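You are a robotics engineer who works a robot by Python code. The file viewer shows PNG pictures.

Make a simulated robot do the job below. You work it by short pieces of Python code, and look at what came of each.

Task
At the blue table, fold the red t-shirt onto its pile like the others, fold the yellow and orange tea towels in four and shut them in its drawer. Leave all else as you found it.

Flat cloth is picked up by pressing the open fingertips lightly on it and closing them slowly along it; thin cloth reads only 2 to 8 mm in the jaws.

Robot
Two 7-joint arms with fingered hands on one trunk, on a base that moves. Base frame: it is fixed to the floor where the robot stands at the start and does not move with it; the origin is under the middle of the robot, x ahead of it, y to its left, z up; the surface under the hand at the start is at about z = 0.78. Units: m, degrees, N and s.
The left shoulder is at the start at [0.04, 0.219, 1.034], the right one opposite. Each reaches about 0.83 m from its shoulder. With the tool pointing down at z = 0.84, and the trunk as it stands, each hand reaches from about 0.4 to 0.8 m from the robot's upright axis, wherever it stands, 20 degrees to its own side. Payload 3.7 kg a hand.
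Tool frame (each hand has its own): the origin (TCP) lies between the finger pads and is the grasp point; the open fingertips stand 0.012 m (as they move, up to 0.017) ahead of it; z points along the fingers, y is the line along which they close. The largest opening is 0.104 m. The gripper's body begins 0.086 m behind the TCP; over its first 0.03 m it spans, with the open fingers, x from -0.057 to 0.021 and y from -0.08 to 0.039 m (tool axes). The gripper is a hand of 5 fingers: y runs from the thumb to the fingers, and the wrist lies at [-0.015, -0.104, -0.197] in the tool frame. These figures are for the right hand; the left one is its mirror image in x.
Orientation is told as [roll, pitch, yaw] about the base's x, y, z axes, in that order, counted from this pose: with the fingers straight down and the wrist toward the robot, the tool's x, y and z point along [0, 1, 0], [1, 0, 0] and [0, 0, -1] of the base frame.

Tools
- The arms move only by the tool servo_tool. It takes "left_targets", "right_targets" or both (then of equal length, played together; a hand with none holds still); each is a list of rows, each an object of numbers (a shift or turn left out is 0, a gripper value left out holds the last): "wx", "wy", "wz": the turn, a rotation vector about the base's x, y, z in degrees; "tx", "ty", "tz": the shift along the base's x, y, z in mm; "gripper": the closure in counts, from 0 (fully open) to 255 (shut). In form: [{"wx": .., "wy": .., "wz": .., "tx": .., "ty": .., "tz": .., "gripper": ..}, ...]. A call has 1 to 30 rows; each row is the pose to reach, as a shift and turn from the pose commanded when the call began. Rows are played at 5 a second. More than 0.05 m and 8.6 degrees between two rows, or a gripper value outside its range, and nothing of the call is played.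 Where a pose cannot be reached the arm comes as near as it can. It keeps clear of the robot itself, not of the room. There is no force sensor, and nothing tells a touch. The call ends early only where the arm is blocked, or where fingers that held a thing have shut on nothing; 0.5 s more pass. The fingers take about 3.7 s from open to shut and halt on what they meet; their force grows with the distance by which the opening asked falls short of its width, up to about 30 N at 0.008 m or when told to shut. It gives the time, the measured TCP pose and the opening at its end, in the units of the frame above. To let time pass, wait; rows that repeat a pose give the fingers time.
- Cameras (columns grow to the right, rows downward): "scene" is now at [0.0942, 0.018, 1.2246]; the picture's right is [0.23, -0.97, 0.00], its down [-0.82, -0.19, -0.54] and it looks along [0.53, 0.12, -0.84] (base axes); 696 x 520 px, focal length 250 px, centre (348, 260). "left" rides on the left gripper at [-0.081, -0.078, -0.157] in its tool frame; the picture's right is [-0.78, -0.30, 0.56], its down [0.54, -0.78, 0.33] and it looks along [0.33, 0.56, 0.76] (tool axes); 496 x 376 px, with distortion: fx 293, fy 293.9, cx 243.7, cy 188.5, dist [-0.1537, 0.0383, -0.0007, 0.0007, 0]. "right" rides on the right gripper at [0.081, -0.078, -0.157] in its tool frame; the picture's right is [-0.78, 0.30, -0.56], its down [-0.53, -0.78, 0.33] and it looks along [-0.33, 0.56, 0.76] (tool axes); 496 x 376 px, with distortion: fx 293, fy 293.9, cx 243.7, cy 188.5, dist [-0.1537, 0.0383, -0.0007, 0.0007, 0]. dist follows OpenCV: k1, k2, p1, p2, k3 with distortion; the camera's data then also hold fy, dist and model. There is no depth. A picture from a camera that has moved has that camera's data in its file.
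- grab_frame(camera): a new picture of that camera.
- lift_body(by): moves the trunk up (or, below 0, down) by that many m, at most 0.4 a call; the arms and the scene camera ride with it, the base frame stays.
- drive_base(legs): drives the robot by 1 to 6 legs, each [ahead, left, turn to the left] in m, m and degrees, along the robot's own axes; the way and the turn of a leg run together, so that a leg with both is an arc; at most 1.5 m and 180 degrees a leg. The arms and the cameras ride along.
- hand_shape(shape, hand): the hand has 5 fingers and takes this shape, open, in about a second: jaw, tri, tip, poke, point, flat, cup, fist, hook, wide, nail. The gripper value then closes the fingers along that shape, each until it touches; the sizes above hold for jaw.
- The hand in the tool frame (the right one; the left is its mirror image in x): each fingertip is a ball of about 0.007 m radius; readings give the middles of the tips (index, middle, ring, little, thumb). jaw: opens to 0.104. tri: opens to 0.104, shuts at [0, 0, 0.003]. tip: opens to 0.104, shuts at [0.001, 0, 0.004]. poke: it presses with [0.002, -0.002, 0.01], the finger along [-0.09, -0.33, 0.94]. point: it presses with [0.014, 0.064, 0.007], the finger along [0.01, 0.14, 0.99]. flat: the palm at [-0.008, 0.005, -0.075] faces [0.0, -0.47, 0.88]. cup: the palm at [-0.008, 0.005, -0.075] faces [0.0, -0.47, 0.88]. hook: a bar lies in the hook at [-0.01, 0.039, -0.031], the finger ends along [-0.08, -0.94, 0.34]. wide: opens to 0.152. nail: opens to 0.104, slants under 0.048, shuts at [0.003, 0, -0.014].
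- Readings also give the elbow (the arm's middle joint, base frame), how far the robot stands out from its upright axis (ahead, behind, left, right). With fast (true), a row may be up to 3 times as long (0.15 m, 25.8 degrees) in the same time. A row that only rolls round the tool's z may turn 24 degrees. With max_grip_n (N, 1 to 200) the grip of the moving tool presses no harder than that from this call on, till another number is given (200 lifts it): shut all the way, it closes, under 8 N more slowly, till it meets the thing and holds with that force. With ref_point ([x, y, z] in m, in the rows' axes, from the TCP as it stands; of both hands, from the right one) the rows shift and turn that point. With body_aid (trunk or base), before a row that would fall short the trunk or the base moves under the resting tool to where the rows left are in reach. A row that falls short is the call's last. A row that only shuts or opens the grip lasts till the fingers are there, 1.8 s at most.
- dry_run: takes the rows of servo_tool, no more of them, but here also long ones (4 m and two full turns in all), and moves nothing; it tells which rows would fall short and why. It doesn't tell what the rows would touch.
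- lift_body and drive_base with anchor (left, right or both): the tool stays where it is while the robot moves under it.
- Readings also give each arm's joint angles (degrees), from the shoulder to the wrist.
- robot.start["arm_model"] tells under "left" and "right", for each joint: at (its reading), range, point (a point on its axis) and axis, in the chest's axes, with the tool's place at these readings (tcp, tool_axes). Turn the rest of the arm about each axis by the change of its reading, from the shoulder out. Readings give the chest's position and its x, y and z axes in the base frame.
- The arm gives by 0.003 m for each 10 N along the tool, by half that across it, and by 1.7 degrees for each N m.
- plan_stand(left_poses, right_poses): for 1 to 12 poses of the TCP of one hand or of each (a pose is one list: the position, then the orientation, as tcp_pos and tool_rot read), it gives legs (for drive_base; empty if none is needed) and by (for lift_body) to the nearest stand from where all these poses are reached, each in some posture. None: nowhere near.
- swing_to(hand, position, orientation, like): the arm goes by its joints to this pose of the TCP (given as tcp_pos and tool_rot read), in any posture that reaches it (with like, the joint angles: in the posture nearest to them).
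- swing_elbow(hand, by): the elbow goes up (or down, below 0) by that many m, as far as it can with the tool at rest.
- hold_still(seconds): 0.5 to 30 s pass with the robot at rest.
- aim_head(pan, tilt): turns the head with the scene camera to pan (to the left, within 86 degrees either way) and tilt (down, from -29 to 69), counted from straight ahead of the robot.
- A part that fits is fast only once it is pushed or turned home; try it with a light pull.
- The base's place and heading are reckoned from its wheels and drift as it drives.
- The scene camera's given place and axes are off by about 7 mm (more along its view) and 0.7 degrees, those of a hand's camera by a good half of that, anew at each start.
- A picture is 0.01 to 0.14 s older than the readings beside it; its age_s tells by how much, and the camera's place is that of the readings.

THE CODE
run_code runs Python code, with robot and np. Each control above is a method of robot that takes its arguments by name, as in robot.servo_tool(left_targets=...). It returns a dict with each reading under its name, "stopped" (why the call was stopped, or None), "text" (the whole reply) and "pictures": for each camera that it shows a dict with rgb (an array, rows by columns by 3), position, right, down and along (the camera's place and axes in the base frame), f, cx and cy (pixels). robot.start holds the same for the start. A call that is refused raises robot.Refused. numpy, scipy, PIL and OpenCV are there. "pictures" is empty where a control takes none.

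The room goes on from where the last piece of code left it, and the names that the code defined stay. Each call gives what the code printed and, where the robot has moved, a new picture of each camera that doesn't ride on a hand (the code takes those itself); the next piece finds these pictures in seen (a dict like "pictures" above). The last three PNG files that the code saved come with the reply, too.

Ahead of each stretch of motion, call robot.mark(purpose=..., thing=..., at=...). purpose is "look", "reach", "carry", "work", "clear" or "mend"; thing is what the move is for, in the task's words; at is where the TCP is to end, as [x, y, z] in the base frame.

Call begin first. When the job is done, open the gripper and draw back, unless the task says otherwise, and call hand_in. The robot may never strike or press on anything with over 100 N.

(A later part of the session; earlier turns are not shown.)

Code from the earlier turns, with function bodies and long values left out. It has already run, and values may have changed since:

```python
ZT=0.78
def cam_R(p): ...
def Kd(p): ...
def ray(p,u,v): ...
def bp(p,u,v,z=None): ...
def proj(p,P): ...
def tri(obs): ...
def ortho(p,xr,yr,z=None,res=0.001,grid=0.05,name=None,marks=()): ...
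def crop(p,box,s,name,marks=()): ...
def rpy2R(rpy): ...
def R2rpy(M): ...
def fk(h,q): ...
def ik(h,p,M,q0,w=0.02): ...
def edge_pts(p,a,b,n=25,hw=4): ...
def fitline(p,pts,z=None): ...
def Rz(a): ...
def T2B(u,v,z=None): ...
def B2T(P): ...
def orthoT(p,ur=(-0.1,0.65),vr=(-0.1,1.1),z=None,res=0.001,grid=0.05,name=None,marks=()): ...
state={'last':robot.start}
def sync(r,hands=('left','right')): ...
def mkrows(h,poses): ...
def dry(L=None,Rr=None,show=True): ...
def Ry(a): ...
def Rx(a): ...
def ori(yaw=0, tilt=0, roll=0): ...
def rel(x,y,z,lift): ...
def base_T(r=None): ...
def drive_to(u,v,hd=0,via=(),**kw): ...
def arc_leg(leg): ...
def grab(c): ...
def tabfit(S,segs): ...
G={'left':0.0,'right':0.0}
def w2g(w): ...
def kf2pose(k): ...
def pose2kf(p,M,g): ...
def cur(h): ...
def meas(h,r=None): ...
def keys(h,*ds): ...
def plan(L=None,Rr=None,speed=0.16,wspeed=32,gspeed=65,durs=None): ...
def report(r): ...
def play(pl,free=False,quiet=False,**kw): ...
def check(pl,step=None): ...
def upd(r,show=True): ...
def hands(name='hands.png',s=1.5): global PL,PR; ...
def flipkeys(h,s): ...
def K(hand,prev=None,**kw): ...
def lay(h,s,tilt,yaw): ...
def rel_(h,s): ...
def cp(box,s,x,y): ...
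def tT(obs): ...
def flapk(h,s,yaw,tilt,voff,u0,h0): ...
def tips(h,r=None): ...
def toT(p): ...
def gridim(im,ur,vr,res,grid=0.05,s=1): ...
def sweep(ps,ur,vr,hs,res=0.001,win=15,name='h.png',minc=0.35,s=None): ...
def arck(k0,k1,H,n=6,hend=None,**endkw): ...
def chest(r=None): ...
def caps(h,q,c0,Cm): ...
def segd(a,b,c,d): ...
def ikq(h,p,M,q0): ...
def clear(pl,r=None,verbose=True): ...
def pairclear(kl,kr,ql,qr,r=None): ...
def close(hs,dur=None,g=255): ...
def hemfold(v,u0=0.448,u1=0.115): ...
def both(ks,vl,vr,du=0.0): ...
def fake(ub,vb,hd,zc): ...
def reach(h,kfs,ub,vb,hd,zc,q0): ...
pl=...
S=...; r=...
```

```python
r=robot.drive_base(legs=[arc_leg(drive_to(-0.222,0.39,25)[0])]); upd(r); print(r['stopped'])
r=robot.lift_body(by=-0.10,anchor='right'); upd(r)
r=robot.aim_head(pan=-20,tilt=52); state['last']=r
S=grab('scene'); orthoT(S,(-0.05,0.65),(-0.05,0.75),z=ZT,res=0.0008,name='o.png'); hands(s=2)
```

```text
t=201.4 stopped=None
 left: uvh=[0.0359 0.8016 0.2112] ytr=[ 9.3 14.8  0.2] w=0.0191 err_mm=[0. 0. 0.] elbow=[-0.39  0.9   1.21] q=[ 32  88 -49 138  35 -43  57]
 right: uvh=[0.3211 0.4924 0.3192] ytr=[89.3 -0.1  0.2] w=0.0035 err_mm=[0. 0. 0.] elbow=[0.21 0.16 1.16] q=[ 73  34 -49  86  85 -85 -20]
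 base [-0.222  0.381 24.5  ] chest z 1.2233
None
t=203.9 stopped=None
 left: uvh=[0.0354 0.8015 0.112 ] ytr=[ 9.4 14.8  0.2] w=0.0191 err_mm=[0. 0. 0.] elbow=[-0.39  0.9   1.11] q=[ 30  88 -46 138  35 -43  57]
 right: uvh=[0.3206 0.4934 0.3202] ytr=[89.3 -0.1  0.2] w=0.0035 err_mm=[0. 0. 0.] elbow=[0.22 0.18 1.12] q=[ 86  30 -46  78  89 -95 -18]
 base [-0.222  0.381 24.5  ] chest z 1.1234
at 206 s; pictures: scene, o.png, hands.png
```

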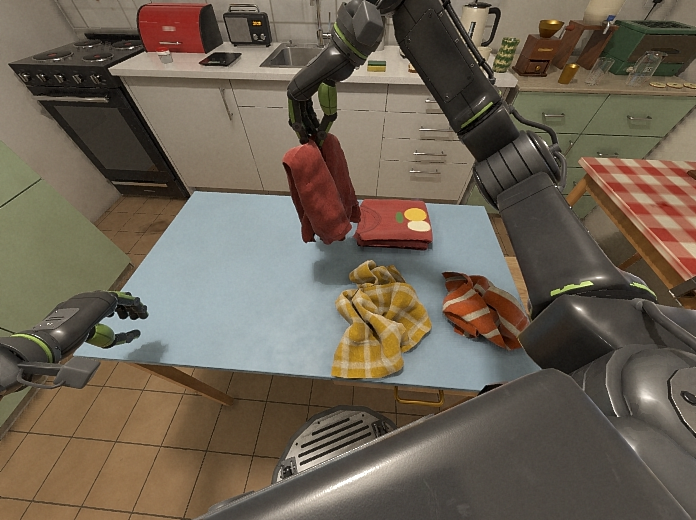

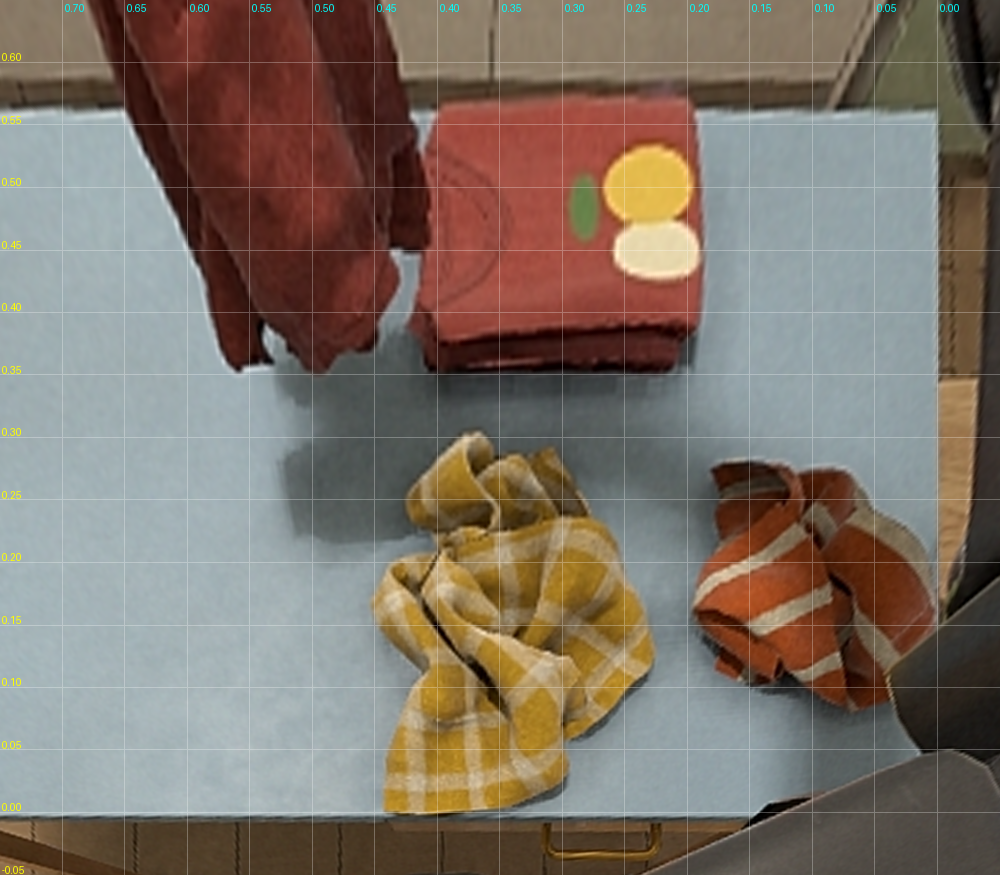

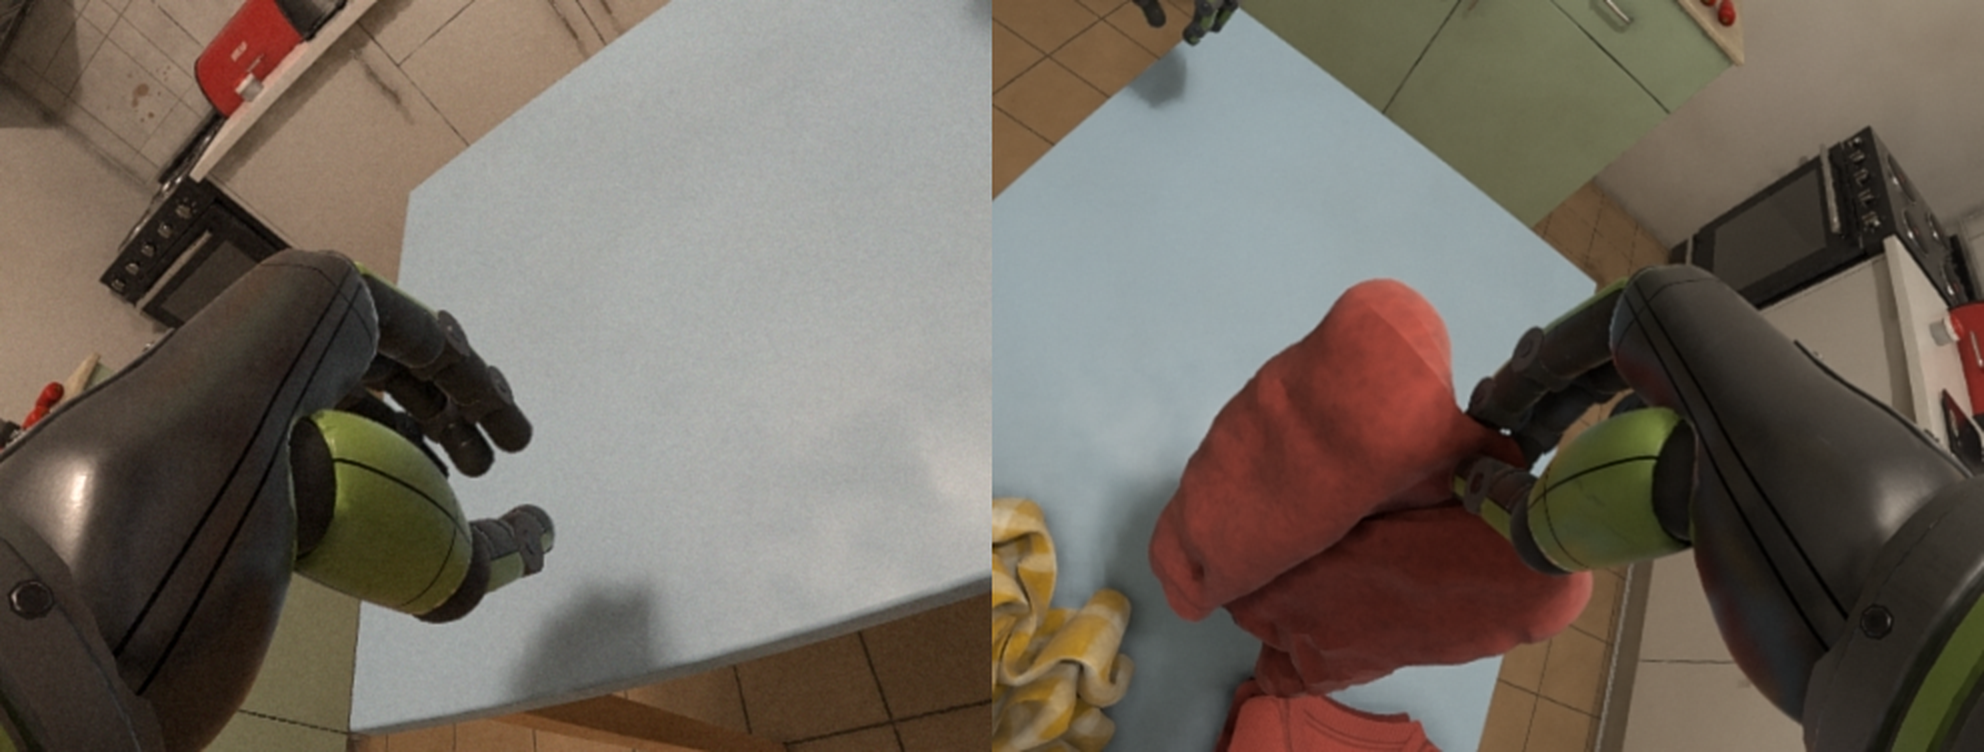

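```python
R_=keys('right',dict(u=0.41,v=0.465,h=0.29,yaw=89),dict(u=0.444,v=0.445,h=0.262,yaw=89,tilt=2),dict(u=0.445,v=0.39,h=0.222,tilt=12))
rest=keys('right',dict(u=0.445,v=0.31,h=0.172,tilt=25,yaw=89),dict(v=0.25,h=0.112,tilt=37),dict(v=0.222,h=0.066,tilt=43))
if check(plan(None,R_+rest)):
    r=play(plan(None,R_,speed=[0.1,0.07,0.06]),free=True); hands(s=2)
    S=grab('scene'); crop(S,(300,110,470,270),6,'c3.png')
```

```text
14 rows (step 1 ): ['right hand would fall short: row 14 (row 14: the arm is stretched; short by 0.011 m and 1.0 degrees; the last pose is in reach with the trunk moved by -0.05 m; with body_aid the robot looks for a place from which the rows are in reach)']
at 206 s; pictures: scene
```

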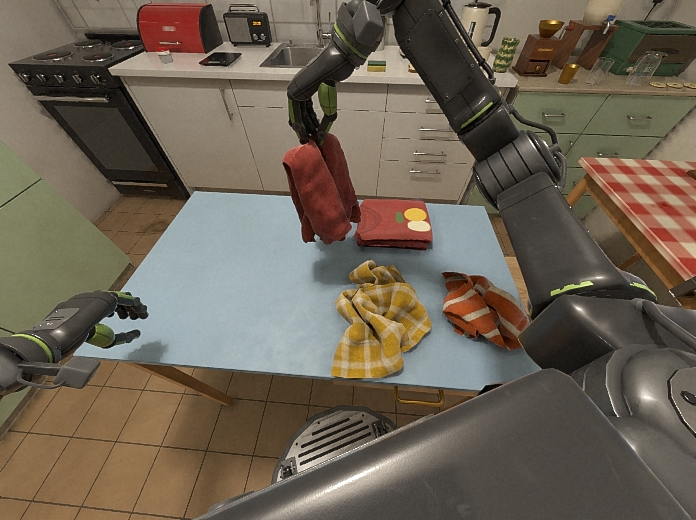

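```python
for tl,ro in ((36,-3),(32,-4),(28,-5)):
    rest=keys('right',dict(u=0.445,v=0.31,h=0.172,tilt=tl*0.6,yaw=89,roll=ro/2),dict(v=0.25,h=0.112,tilt=tl*0.88,roll=ro),dict(v=0.222,h=0.066,tilt=tl))
    if check(plan(None,R_+rest)):
        print(tl,ro)
        r=play(plan(None,R_,speed=[0.1,0.07,0.06]),free=True); hands(s=2)
        S=grab('scene'); crop(S,(300,110,470,270),6,'c3.png'); break
```

```text
14 rows (step 1 ): ['every row is in reach']
36 -3
["right joints allow a turn about the tool's z of: [190.0, -30.0]"]
t=209.3 stopped=None
 left: uvh=[0.0359 0.8009 0.1115] ytr=[ 9.4 14.8  0.2] w=0.0191 err_mm=[ 0.4 -0.6 -0.5] elbow=[-0.39  0.9   1.11] q=[ 30  88 -46 138  35 -43  57]
 right: uvh=[0.4457 0.3887 0.2213] ytr=[88.8 11.9  0.3] w=0.0035 err_mm=[ 0.7 -1.3 -0.7] elbow=[0.21 0.13 1.07] q=[ 74  39 -39  56  96 -86 -53]
at 210 s; pictures: scene, hands.png, c3.png
```

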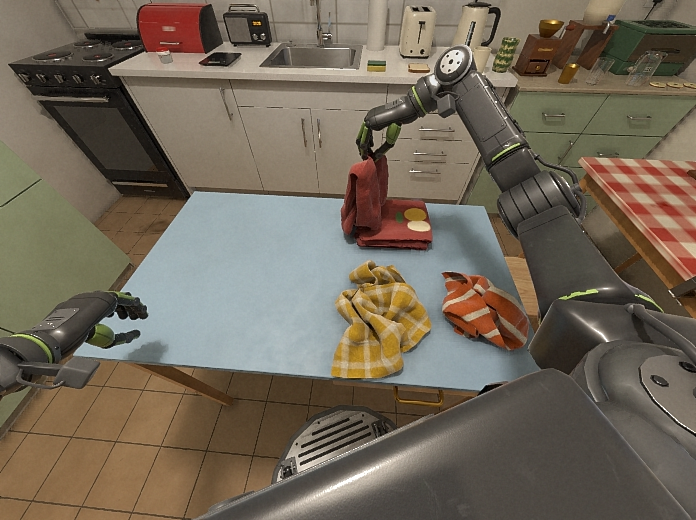

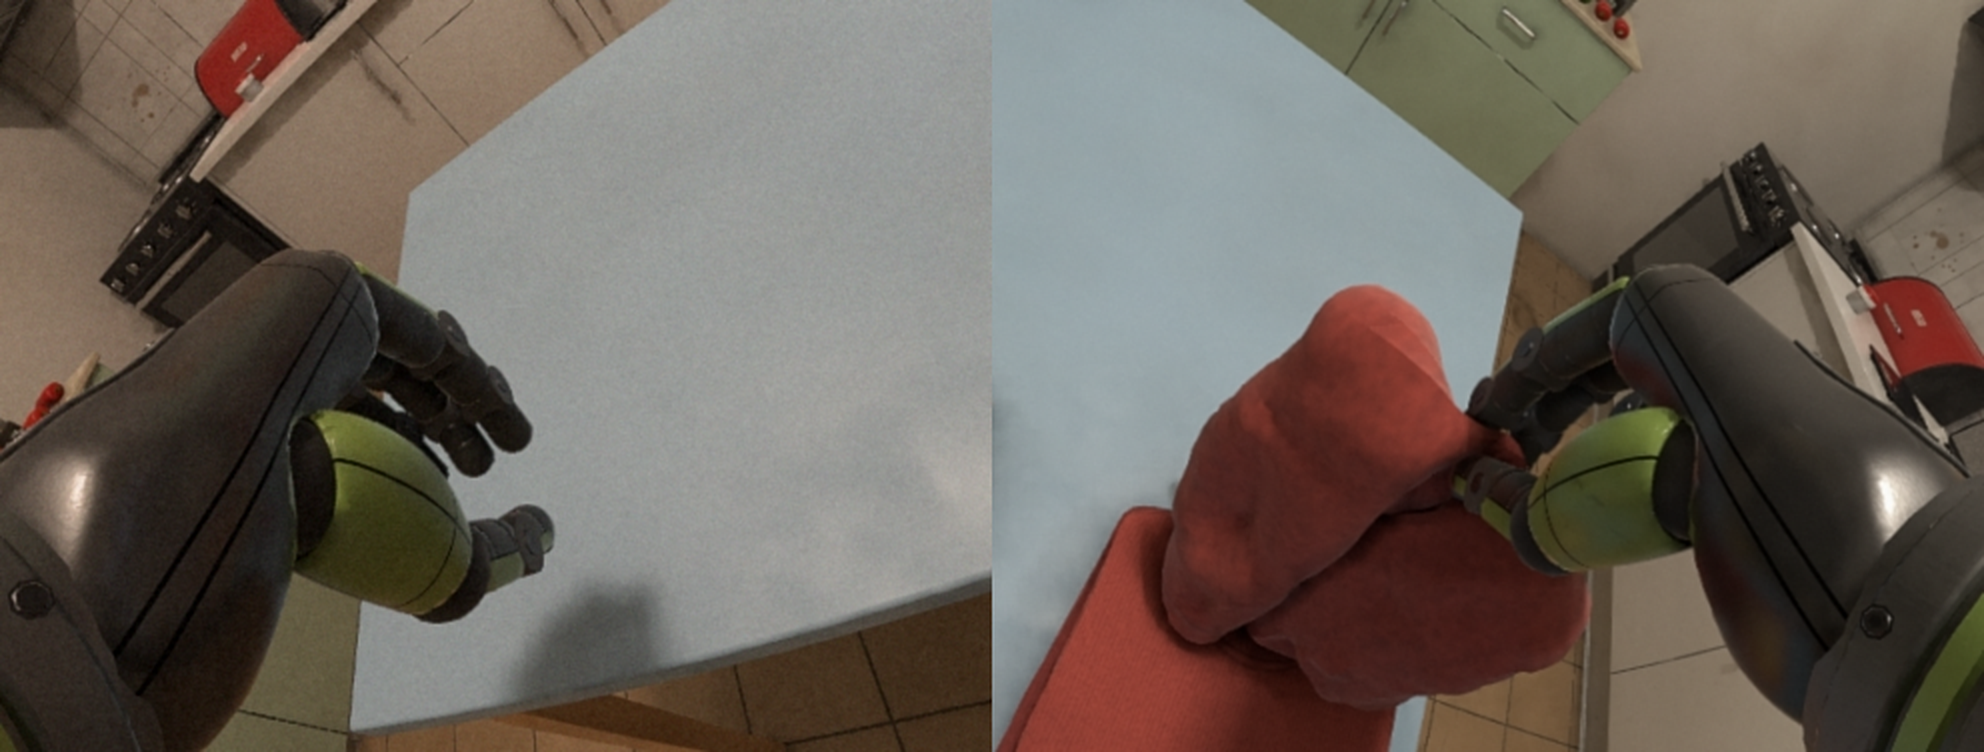

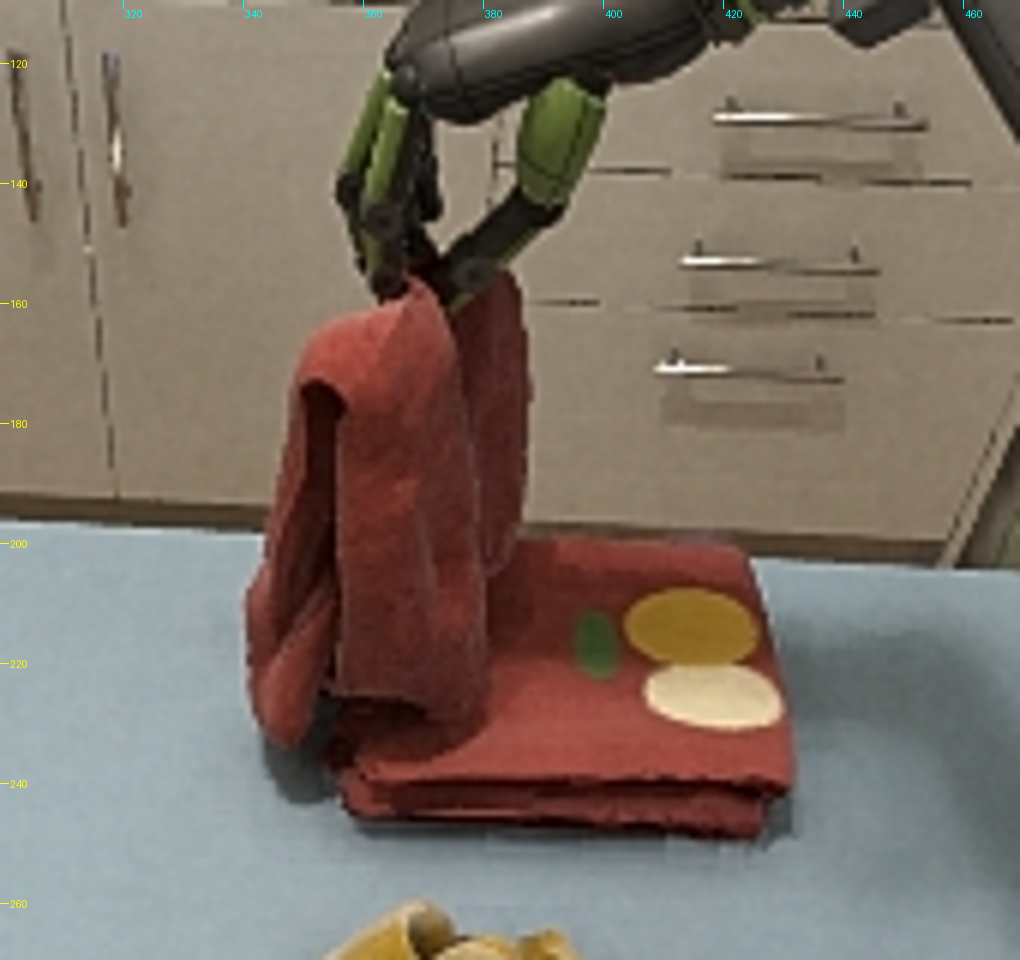

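```python
rest=keys('right',dict(u=0.446,v=0.31,h=0.172,tilt=22,yaw=89,roll=-1.5),dict(v=0.25,h=0.115,tilt=32,roll=-3),dict(v=0.215,h=0.075,tilt=36))
pl=plan(None,rest,speed=[0.07,0.07,0.05])
if check(pl):
    r=play(pl,free=True); hands(s=2)
    S=grab('scene'); crop(S,(320,150,470,270),7,'c3.png'); orthoT(S,(0.3,0.6),(0.1,0.52),z=ZT+0.06,res=0.0005,name='o.png')
```

```text
18 rows (step 1 ): ['every row is in reach']
["right joints allow a turn about the tool's z of: [70.0, 0.0]"]
t=214.0 stopped=None
 left: uvh=[0.0359 0.8009 0.1116] ytr=[ 9.4 14.8  0.2] w=0.0191 err_mm=[ 0.4 -0.6 -0.4] elbow=[-0.39  0.9   1.11] q=[ 30  88 -46 138  35 -43  57]
 right: uvh=[0.4457 0.2151 0.0745] ytr=[89.1 36.  -3.1] w=0.0032 err_mm=[-0.3  0.1 -0.5] elbow=[0.16 0.06 0.99] q=[ 48  48 -18  32 117 -92 -98]
at 216 s; pictures: scene, hands.png, c3.png, o.png
```

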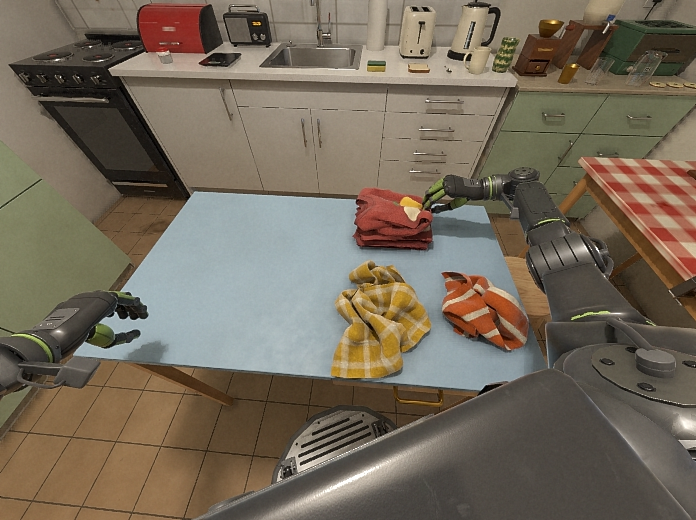

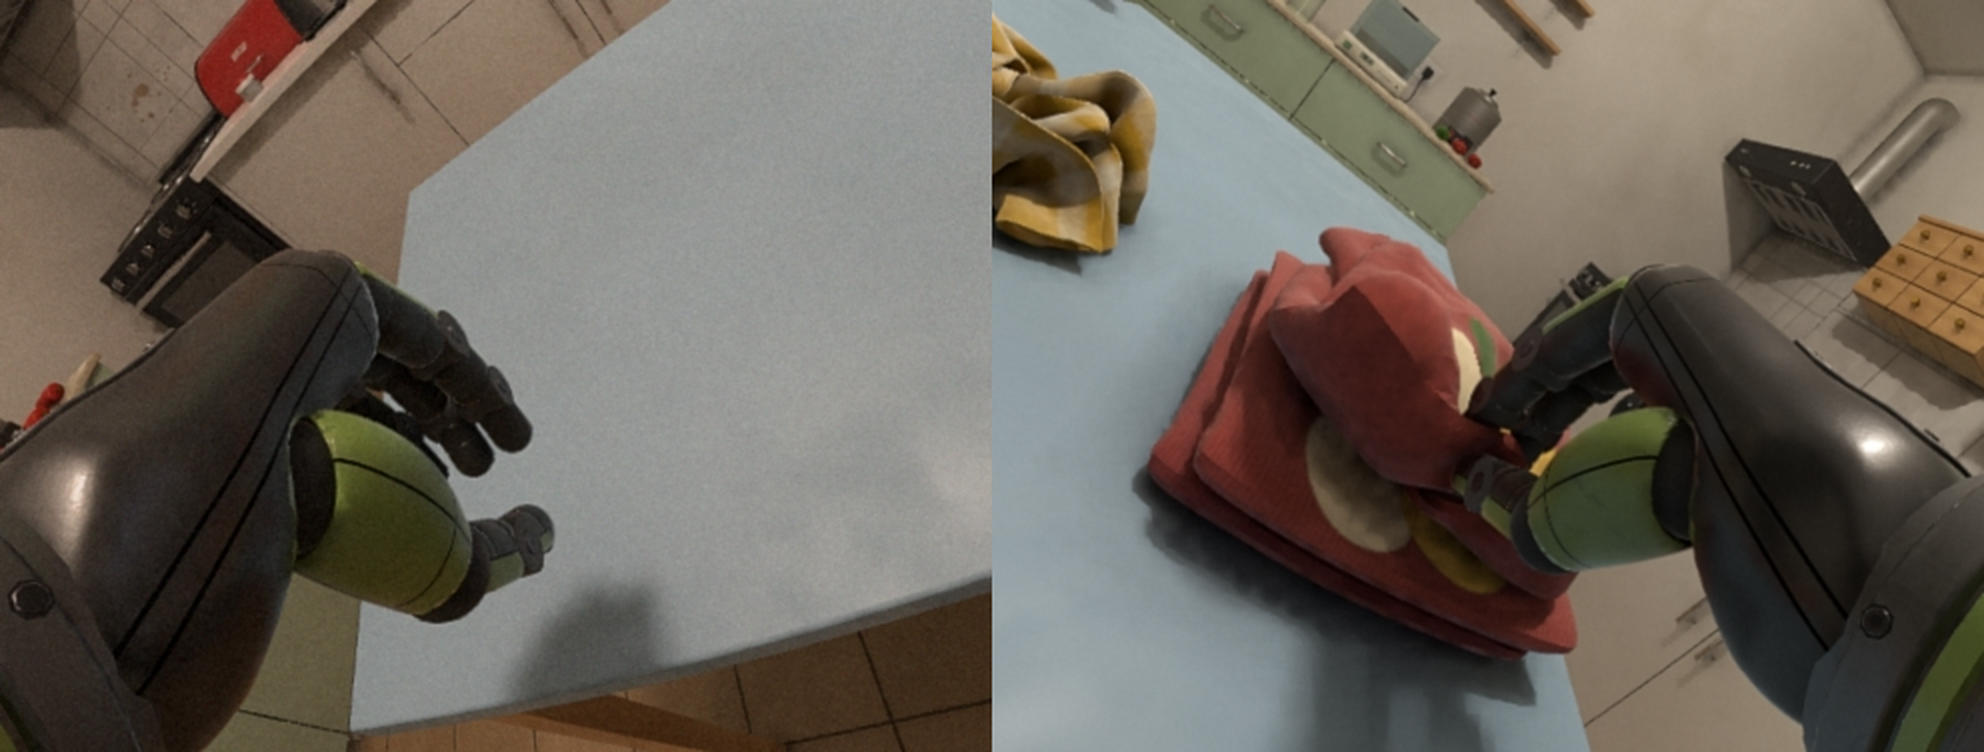

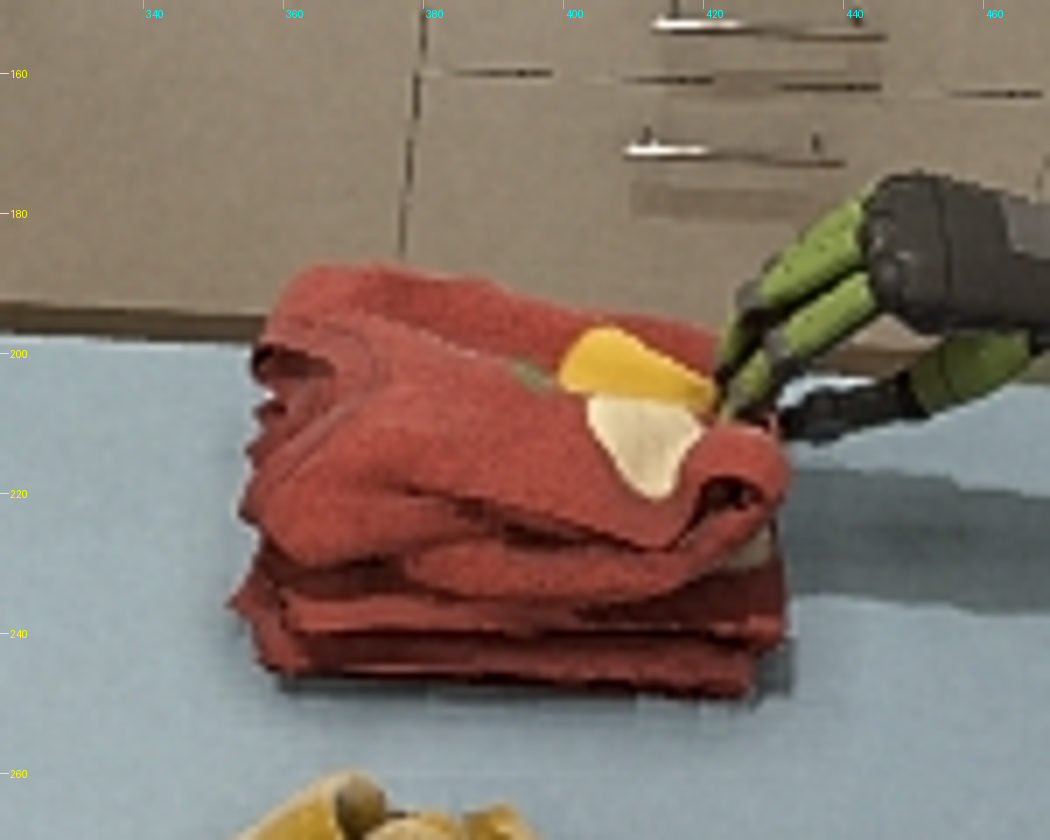

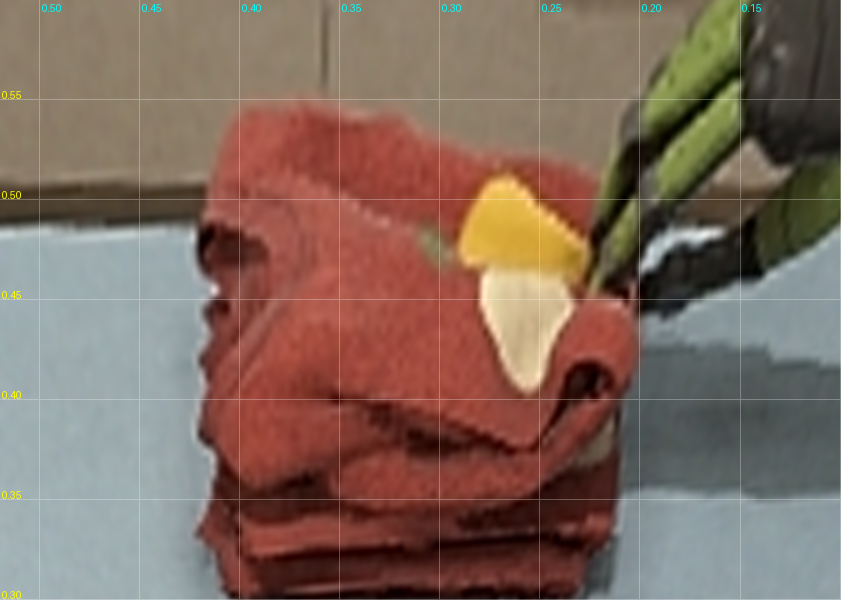

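```python
R_=keys('right',dict(v=0.212,h=0.062,tilt=35),dict(g=w2g(0.028),v=0.208,h=0.063,tilt=33),dict(g=w2g(0.036),v=0.175,u=0.44,h=0.085,tilt=26),dict(v=0.13,u=0.40,h=0.15,tilt=10,yaw=75,roll=0))
pl=plan(None,R_[:1],speed=0.04); pl2=plan(None,R_,speed=[0.04,0.04,0.06,0.12])
if check(pl2):
    r=play(pl,quiet=True)
    robot.mark(purpose='clear',thing='red t-shirt',at=list(T2B(0.40,0.13,0.93)))
    r=play(plan(None,R_[1:],speed=[0.04,0.06,0.12]),free=True); hands(s=2)
    S=grab('scene'); crop(S,(320,150,470,270),7,'c3.png'); orthoT(S,(0.3,0.6),(0.1,0.52),z=ZT+0.06,res=0.0005,name='o.png')
```

```text
14 rows (step 1 ): ['every row is in reach']
["right joints allow a turn about the tool's z of: [70.0, 0.0]"]
["right joints allow a turn about the tool's z of: [50.0, -50.0]"]
t=224.7 stopped=None
 left: uvh=[0.0356 0.8003 0.1119] ytr=[ 9.3 14.8  0.3] w=0.0191 err_mm=[ 0.2 -1.2 -0.1] elbow=[-0.39  0.9   1.11] q=[ 30  88 -46 138  35 -43  56]
 right: uvh=[0.3992 0.1298 0.1501] ytr=[75.  10.2 -0.1] w=0.0360 err_mm=[-0.8 -0.2  0.1] elbow=[ 0.09 -0.05  1.06] q=[ 34  75 -20  72 115 -78 -63]
at 225 s; pictures: scene, hands.png, c3.png, o.png
```

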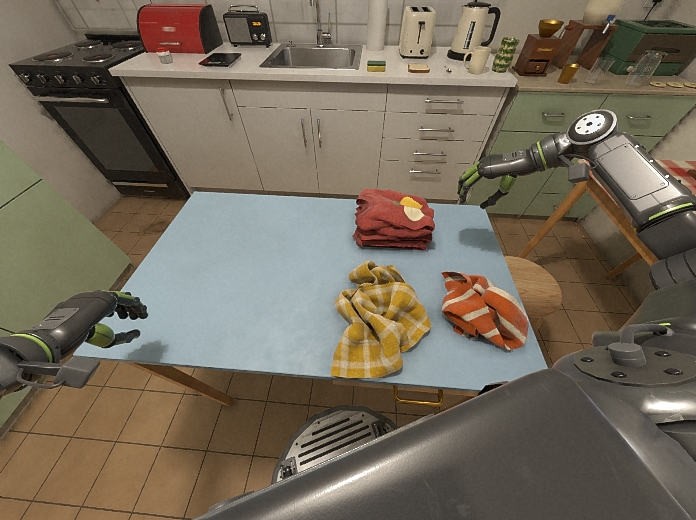

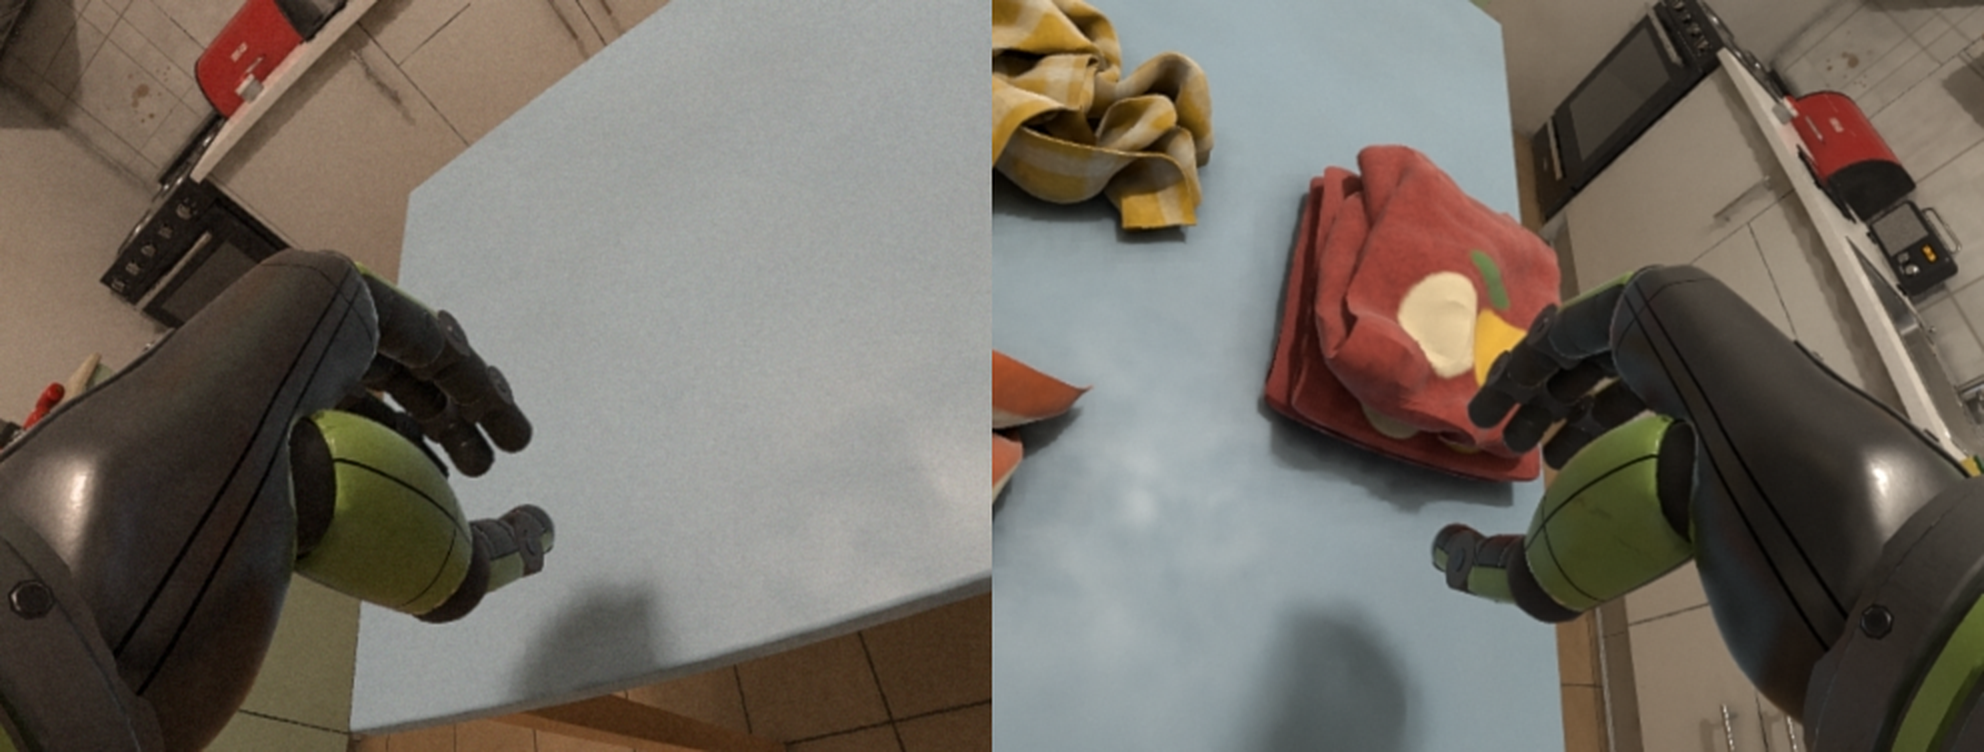

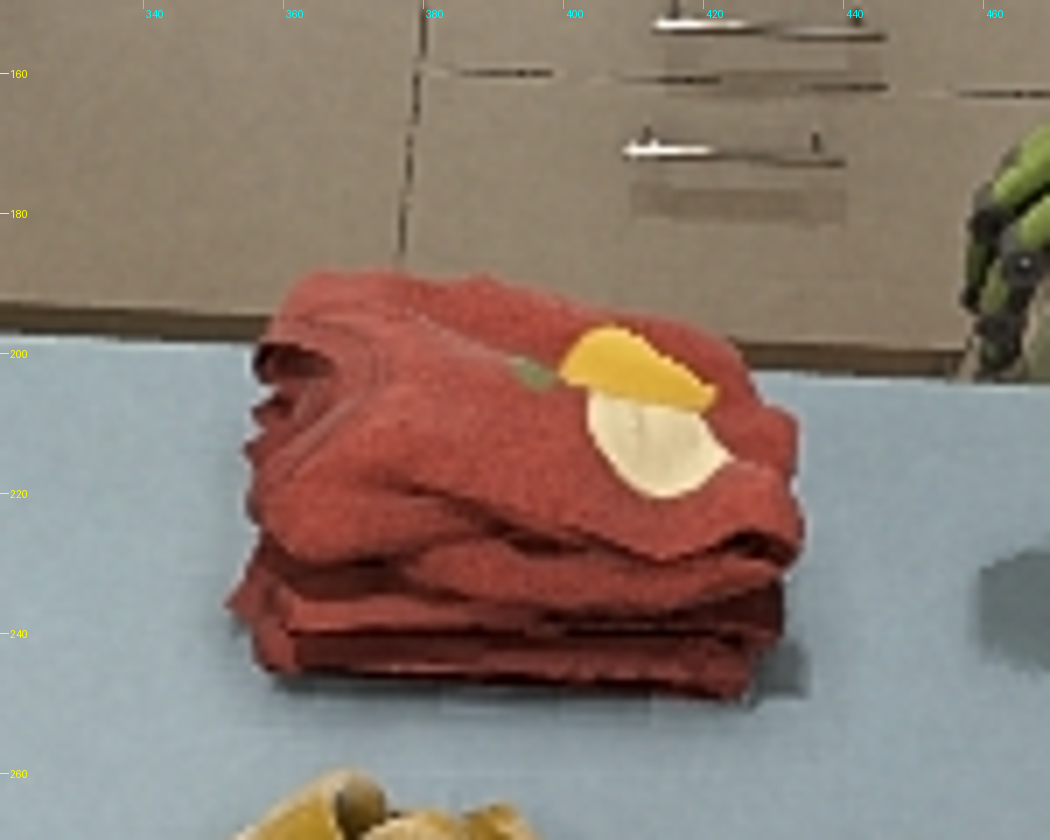

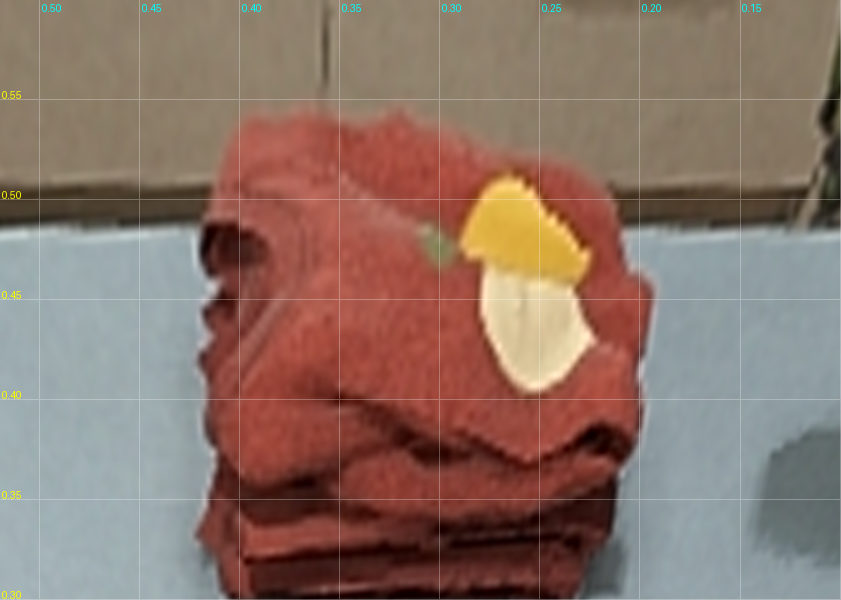

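```python
def blob(p,box,cond):
    im=p['rgb'].astype(float); x0,y0,x1,y1=box; sub=im[y0:y1,x0:x1]; m=cond(sub[...,0],sub[...,1],sub[...,2]); ys_,xs_=np.nonzero(m); return xs_.mean()+x0,ys_.mean()+y0,m.sum()
gr=lambda r_,g_,b_:(g_>r_*1.02)&(g_>b_*1.25); wh=lambda r_,g_,b_:(g_>150)&(b_>110)&(r_>b_*1.12)
a=blob(S,(385,196,402,210),gr); b=blob(PR,(235,120,262,160),gr); print('leaf',a,b,tT([(S,*a[:2]),(PR,*b[:2])]))
a=blob(S,(400,202,428,224),wh); b=blob(PR,(198,132,244,192),wh); print('white',a,b,tT([(S,*a[:2]),(PR,*b[:2])]))
print('near shoulder',tT([(S,363,226),(PR,190,76)]))
print('near fold corner',tT([(S,430,226),(PR,181,172)]))
print('pile near fold corner top',tT([(S,430.5,240),(PR,151,203)]),'bottom',tT([(S,425.5,248),(PR,138,198)]))
crop(PR,(120,55,300,260),5,'c1.png')
```

```text
code75:3: RuntimeWarning: Mean of empty slice.
  im=p['rgb'].astype(float); x0,y0,x1,y1=box; sub=im[y0:y1,x0:x1]; m=cond(sub[...,0],sub[...,1],sub[...,2]); ys_,xs_=np.nonzero(m); return xs_.mean()+x0,ys_.mean()+y0,m.sum()
numpy/_core/_methods.py:144: RuntimeWarning: invalid value encountered in scalar divide
  ret = ret.dtype.type(ret / rcount)
leaf (np.float64(nan), np.float64(nan), np.int64(0)) (np.float64(249.35384615384615), np.float64(139.2), np.int64(130)) (array([nan, nan, nan]), array([nan, nan]))
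white (np.float64(413.125), np.float64(212.93), np.int64(200)) (np.float64(224.93805918788712), np.float64(160.0006882312457), np.int64(1453)) (array([0.4245, 0.2591, 0.0784]), array([0.0066, 0.0066]))
near shoulder (array([0.3753, 0.3956, 0.0631]), array([0.0048, 0.0048]))
near fold corner (array([0.3753, 0.2196, 0.0784]), array([0.0065, 0.0065]))
pile near fold corner top (array([0.3681, 0.207 , 0.0301]), array([0.005, 0.005])) bottom (array([0.357 , 0.2182, 0.0105]), array([0.0069, 0.0069]))
at 225 s; pictures: c1.png
```

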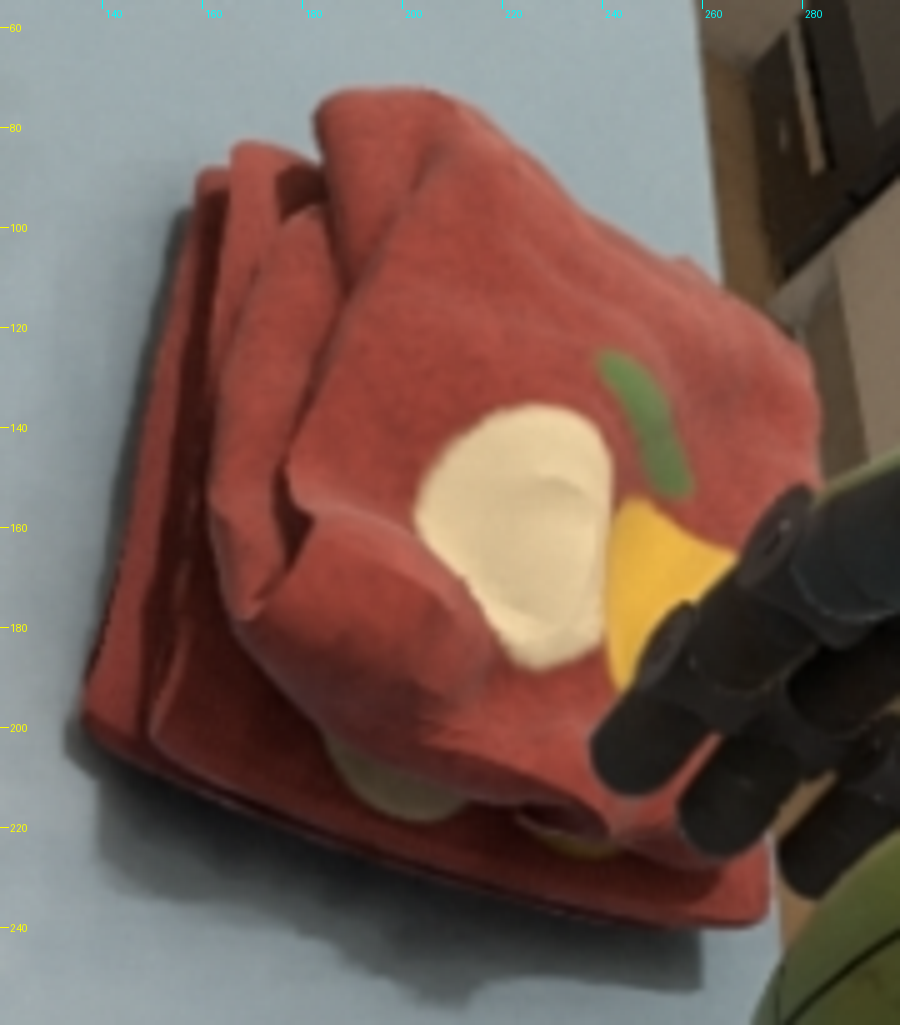

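```python
robot.mark(purpose='work',thing='red t-shirt (pat it flat on the pile)',at=list(T2B(0.445,0.31,0.775)))
r=robot.hand_shape(shape='flat',hand='right'); upd(r); G['right']=0; print(r['right_fingertips'], r['right_gripper_width'])
def palmkf(u,v,h,yaw,tilt=28):
    M=ori(yaw,tilt,0); p=np.array([u,v,h])-M@np.array([-0.008,0.005,-0.075]); return dict(u=p[0],v=p[1],h=p[2],yaw=yaw,tilt=tilt,roll=0)
k=palmkf(0.447,0.285,0.06,80); M=ori(80,28,0)
print(k,[(np.array([k['u'],k['v'],k['h']])+M@np.array(t)).round(3) for t in r['right_fingertips']])
pl=plan(None,keys('right',palmkf(0.447,0.285,0.135,80),palmkf(0.447,0.285,0.058,80))); clear(pl); check(pl)
hands(s=2)
```

```text
t=225.6 stopped=None
 left: uvh=[0.0356 0.8004 0.1119] ytr=[ 9.3 14.8  0.3] w=0.0191 err_mm=[0. 0. 0.] elbow=[-0.39  0.9   1.11] q=[ 30  88 -46 138  35 -43  56]
 right: uvh=[0.3993 0.1297 0.1502] ytr=[75.  10.2 -0.1] w=0.0960 err_mm=[0. 0. 0.] elbow=[ 0.09 -0.05  1.06] q=[ 34  75 -20  72 115 -78 -63]
 base [-0.222  0.381 24.5  ] chest z 1.1227
[[0.0109, 0.0928, -0.0219], [-0.011, 0.1002, -0.0125], [-0.0325, 0.0901, -0.0157], [-0.0525, 0.069, -0.029], [0.0446, 0.0535, -0.0448]] 0.096
{'u': np.float64(0.44446914287434175), 'v': np.float64(0.3167169598603534), 'h': np.float64(-0.008568427278348972), 'yaw': 80, 'tilt': 28, 'roll': 0} [array([0.446, 0.389, 0.054]), array([0.47 , 0.396, 0.05 ]), array([0.489, 0.382, 0.048]), array([0.504, 0.354, 0.049]), array([0.405, 0.35 , 0.056])]
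arm-arm (np.float64(0.318), (0, 'Lupper', 'Rupper')) table (np.float64(0.017), (8, 'Rpalm')) ikerr 0.0001
9 rows (step 1 ): ['every row is in reach']
at 226 s; pictures: scene, hands.png
```

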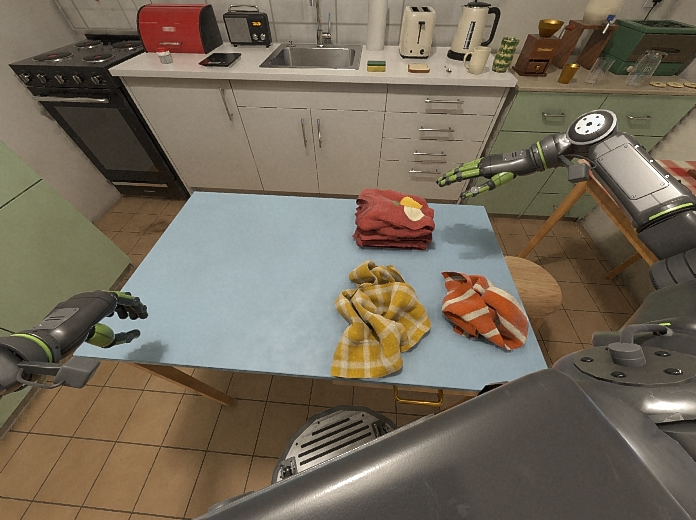

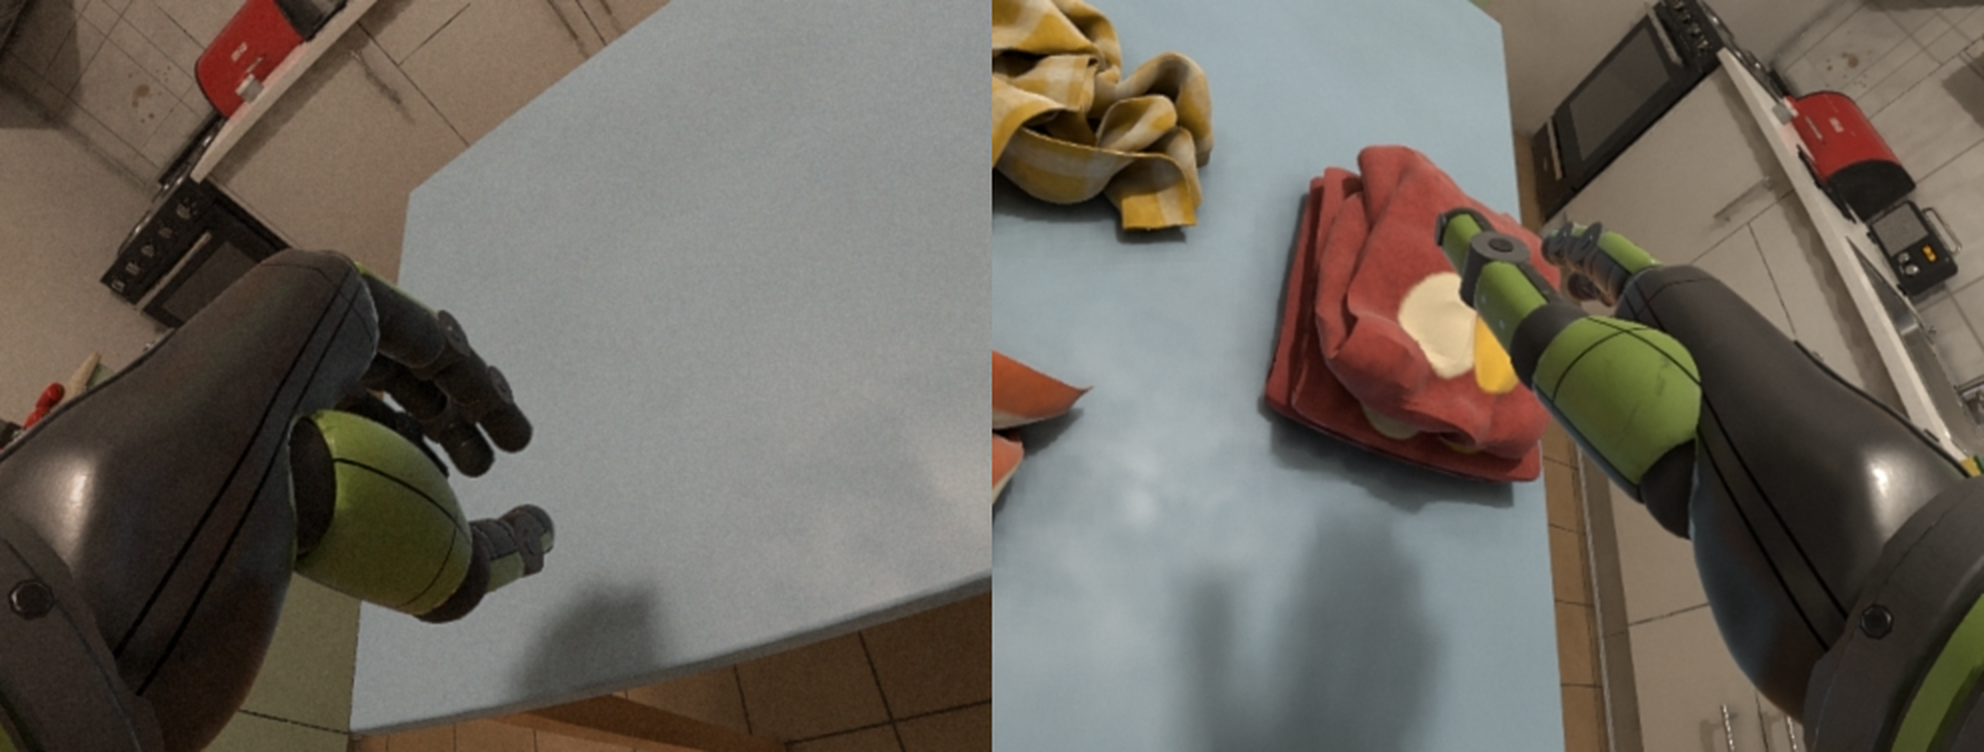

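```python
R_=keys('right',palmkf(0.44,0.22,0.155,80,28),palmkf(0.442,0.278,0.125,80,34),palmkf(0.442,0.28,0.066,80,34))
pl=plan(None,R_,speed=[0.12,0.1,0.04]); clear(pl)
if check(pl):
    r=play(pl); print(tips('right').round(3)); hands(s=2)
    S=grab('scene'); crop(S,(320,150,470,270),7,'c3.png')
```

```text
arm-arm (np.float64(0.318), (0, 'Lupper', 'Rupper')) table (np.float64(0.024), (16, 'Rpalm')) ikerr 0.0002
17 rows (step 1 ): ['every row is in reach']
["right joints allow a turn about the tool's z of: [40.0, -20.0]"]
t=229.5 stopped=None
 left: uvh=[0.0355 0.8011 0.1116] ytr=[ 9.4 14.8  0.2] w=0.0191 err_mm=[-0.1  0.7 -0.3] elbow=[-0.39  0.9   1.11] q=[ 30  88 -46 138  35 -43  57]
 right: uvh=[0.4407 0.3193 0.0015] ytr=[80.1 33.6  0.1] w=0.0000 err_mm=[0.  0.7 0.5] elbow=[0.14 0.08 0.94] q=[ 37  41 -20  48 116 -68 -90]
[[0.441 0.386 0.076]
 [0.464 0.394 0.076]
 [0.485 0.382 0.075]
 [0.502 0.352 0.072]
 [0.405 0.348 0.072]]
at 230 s; pictures: scene, hands.png, c3.png
```

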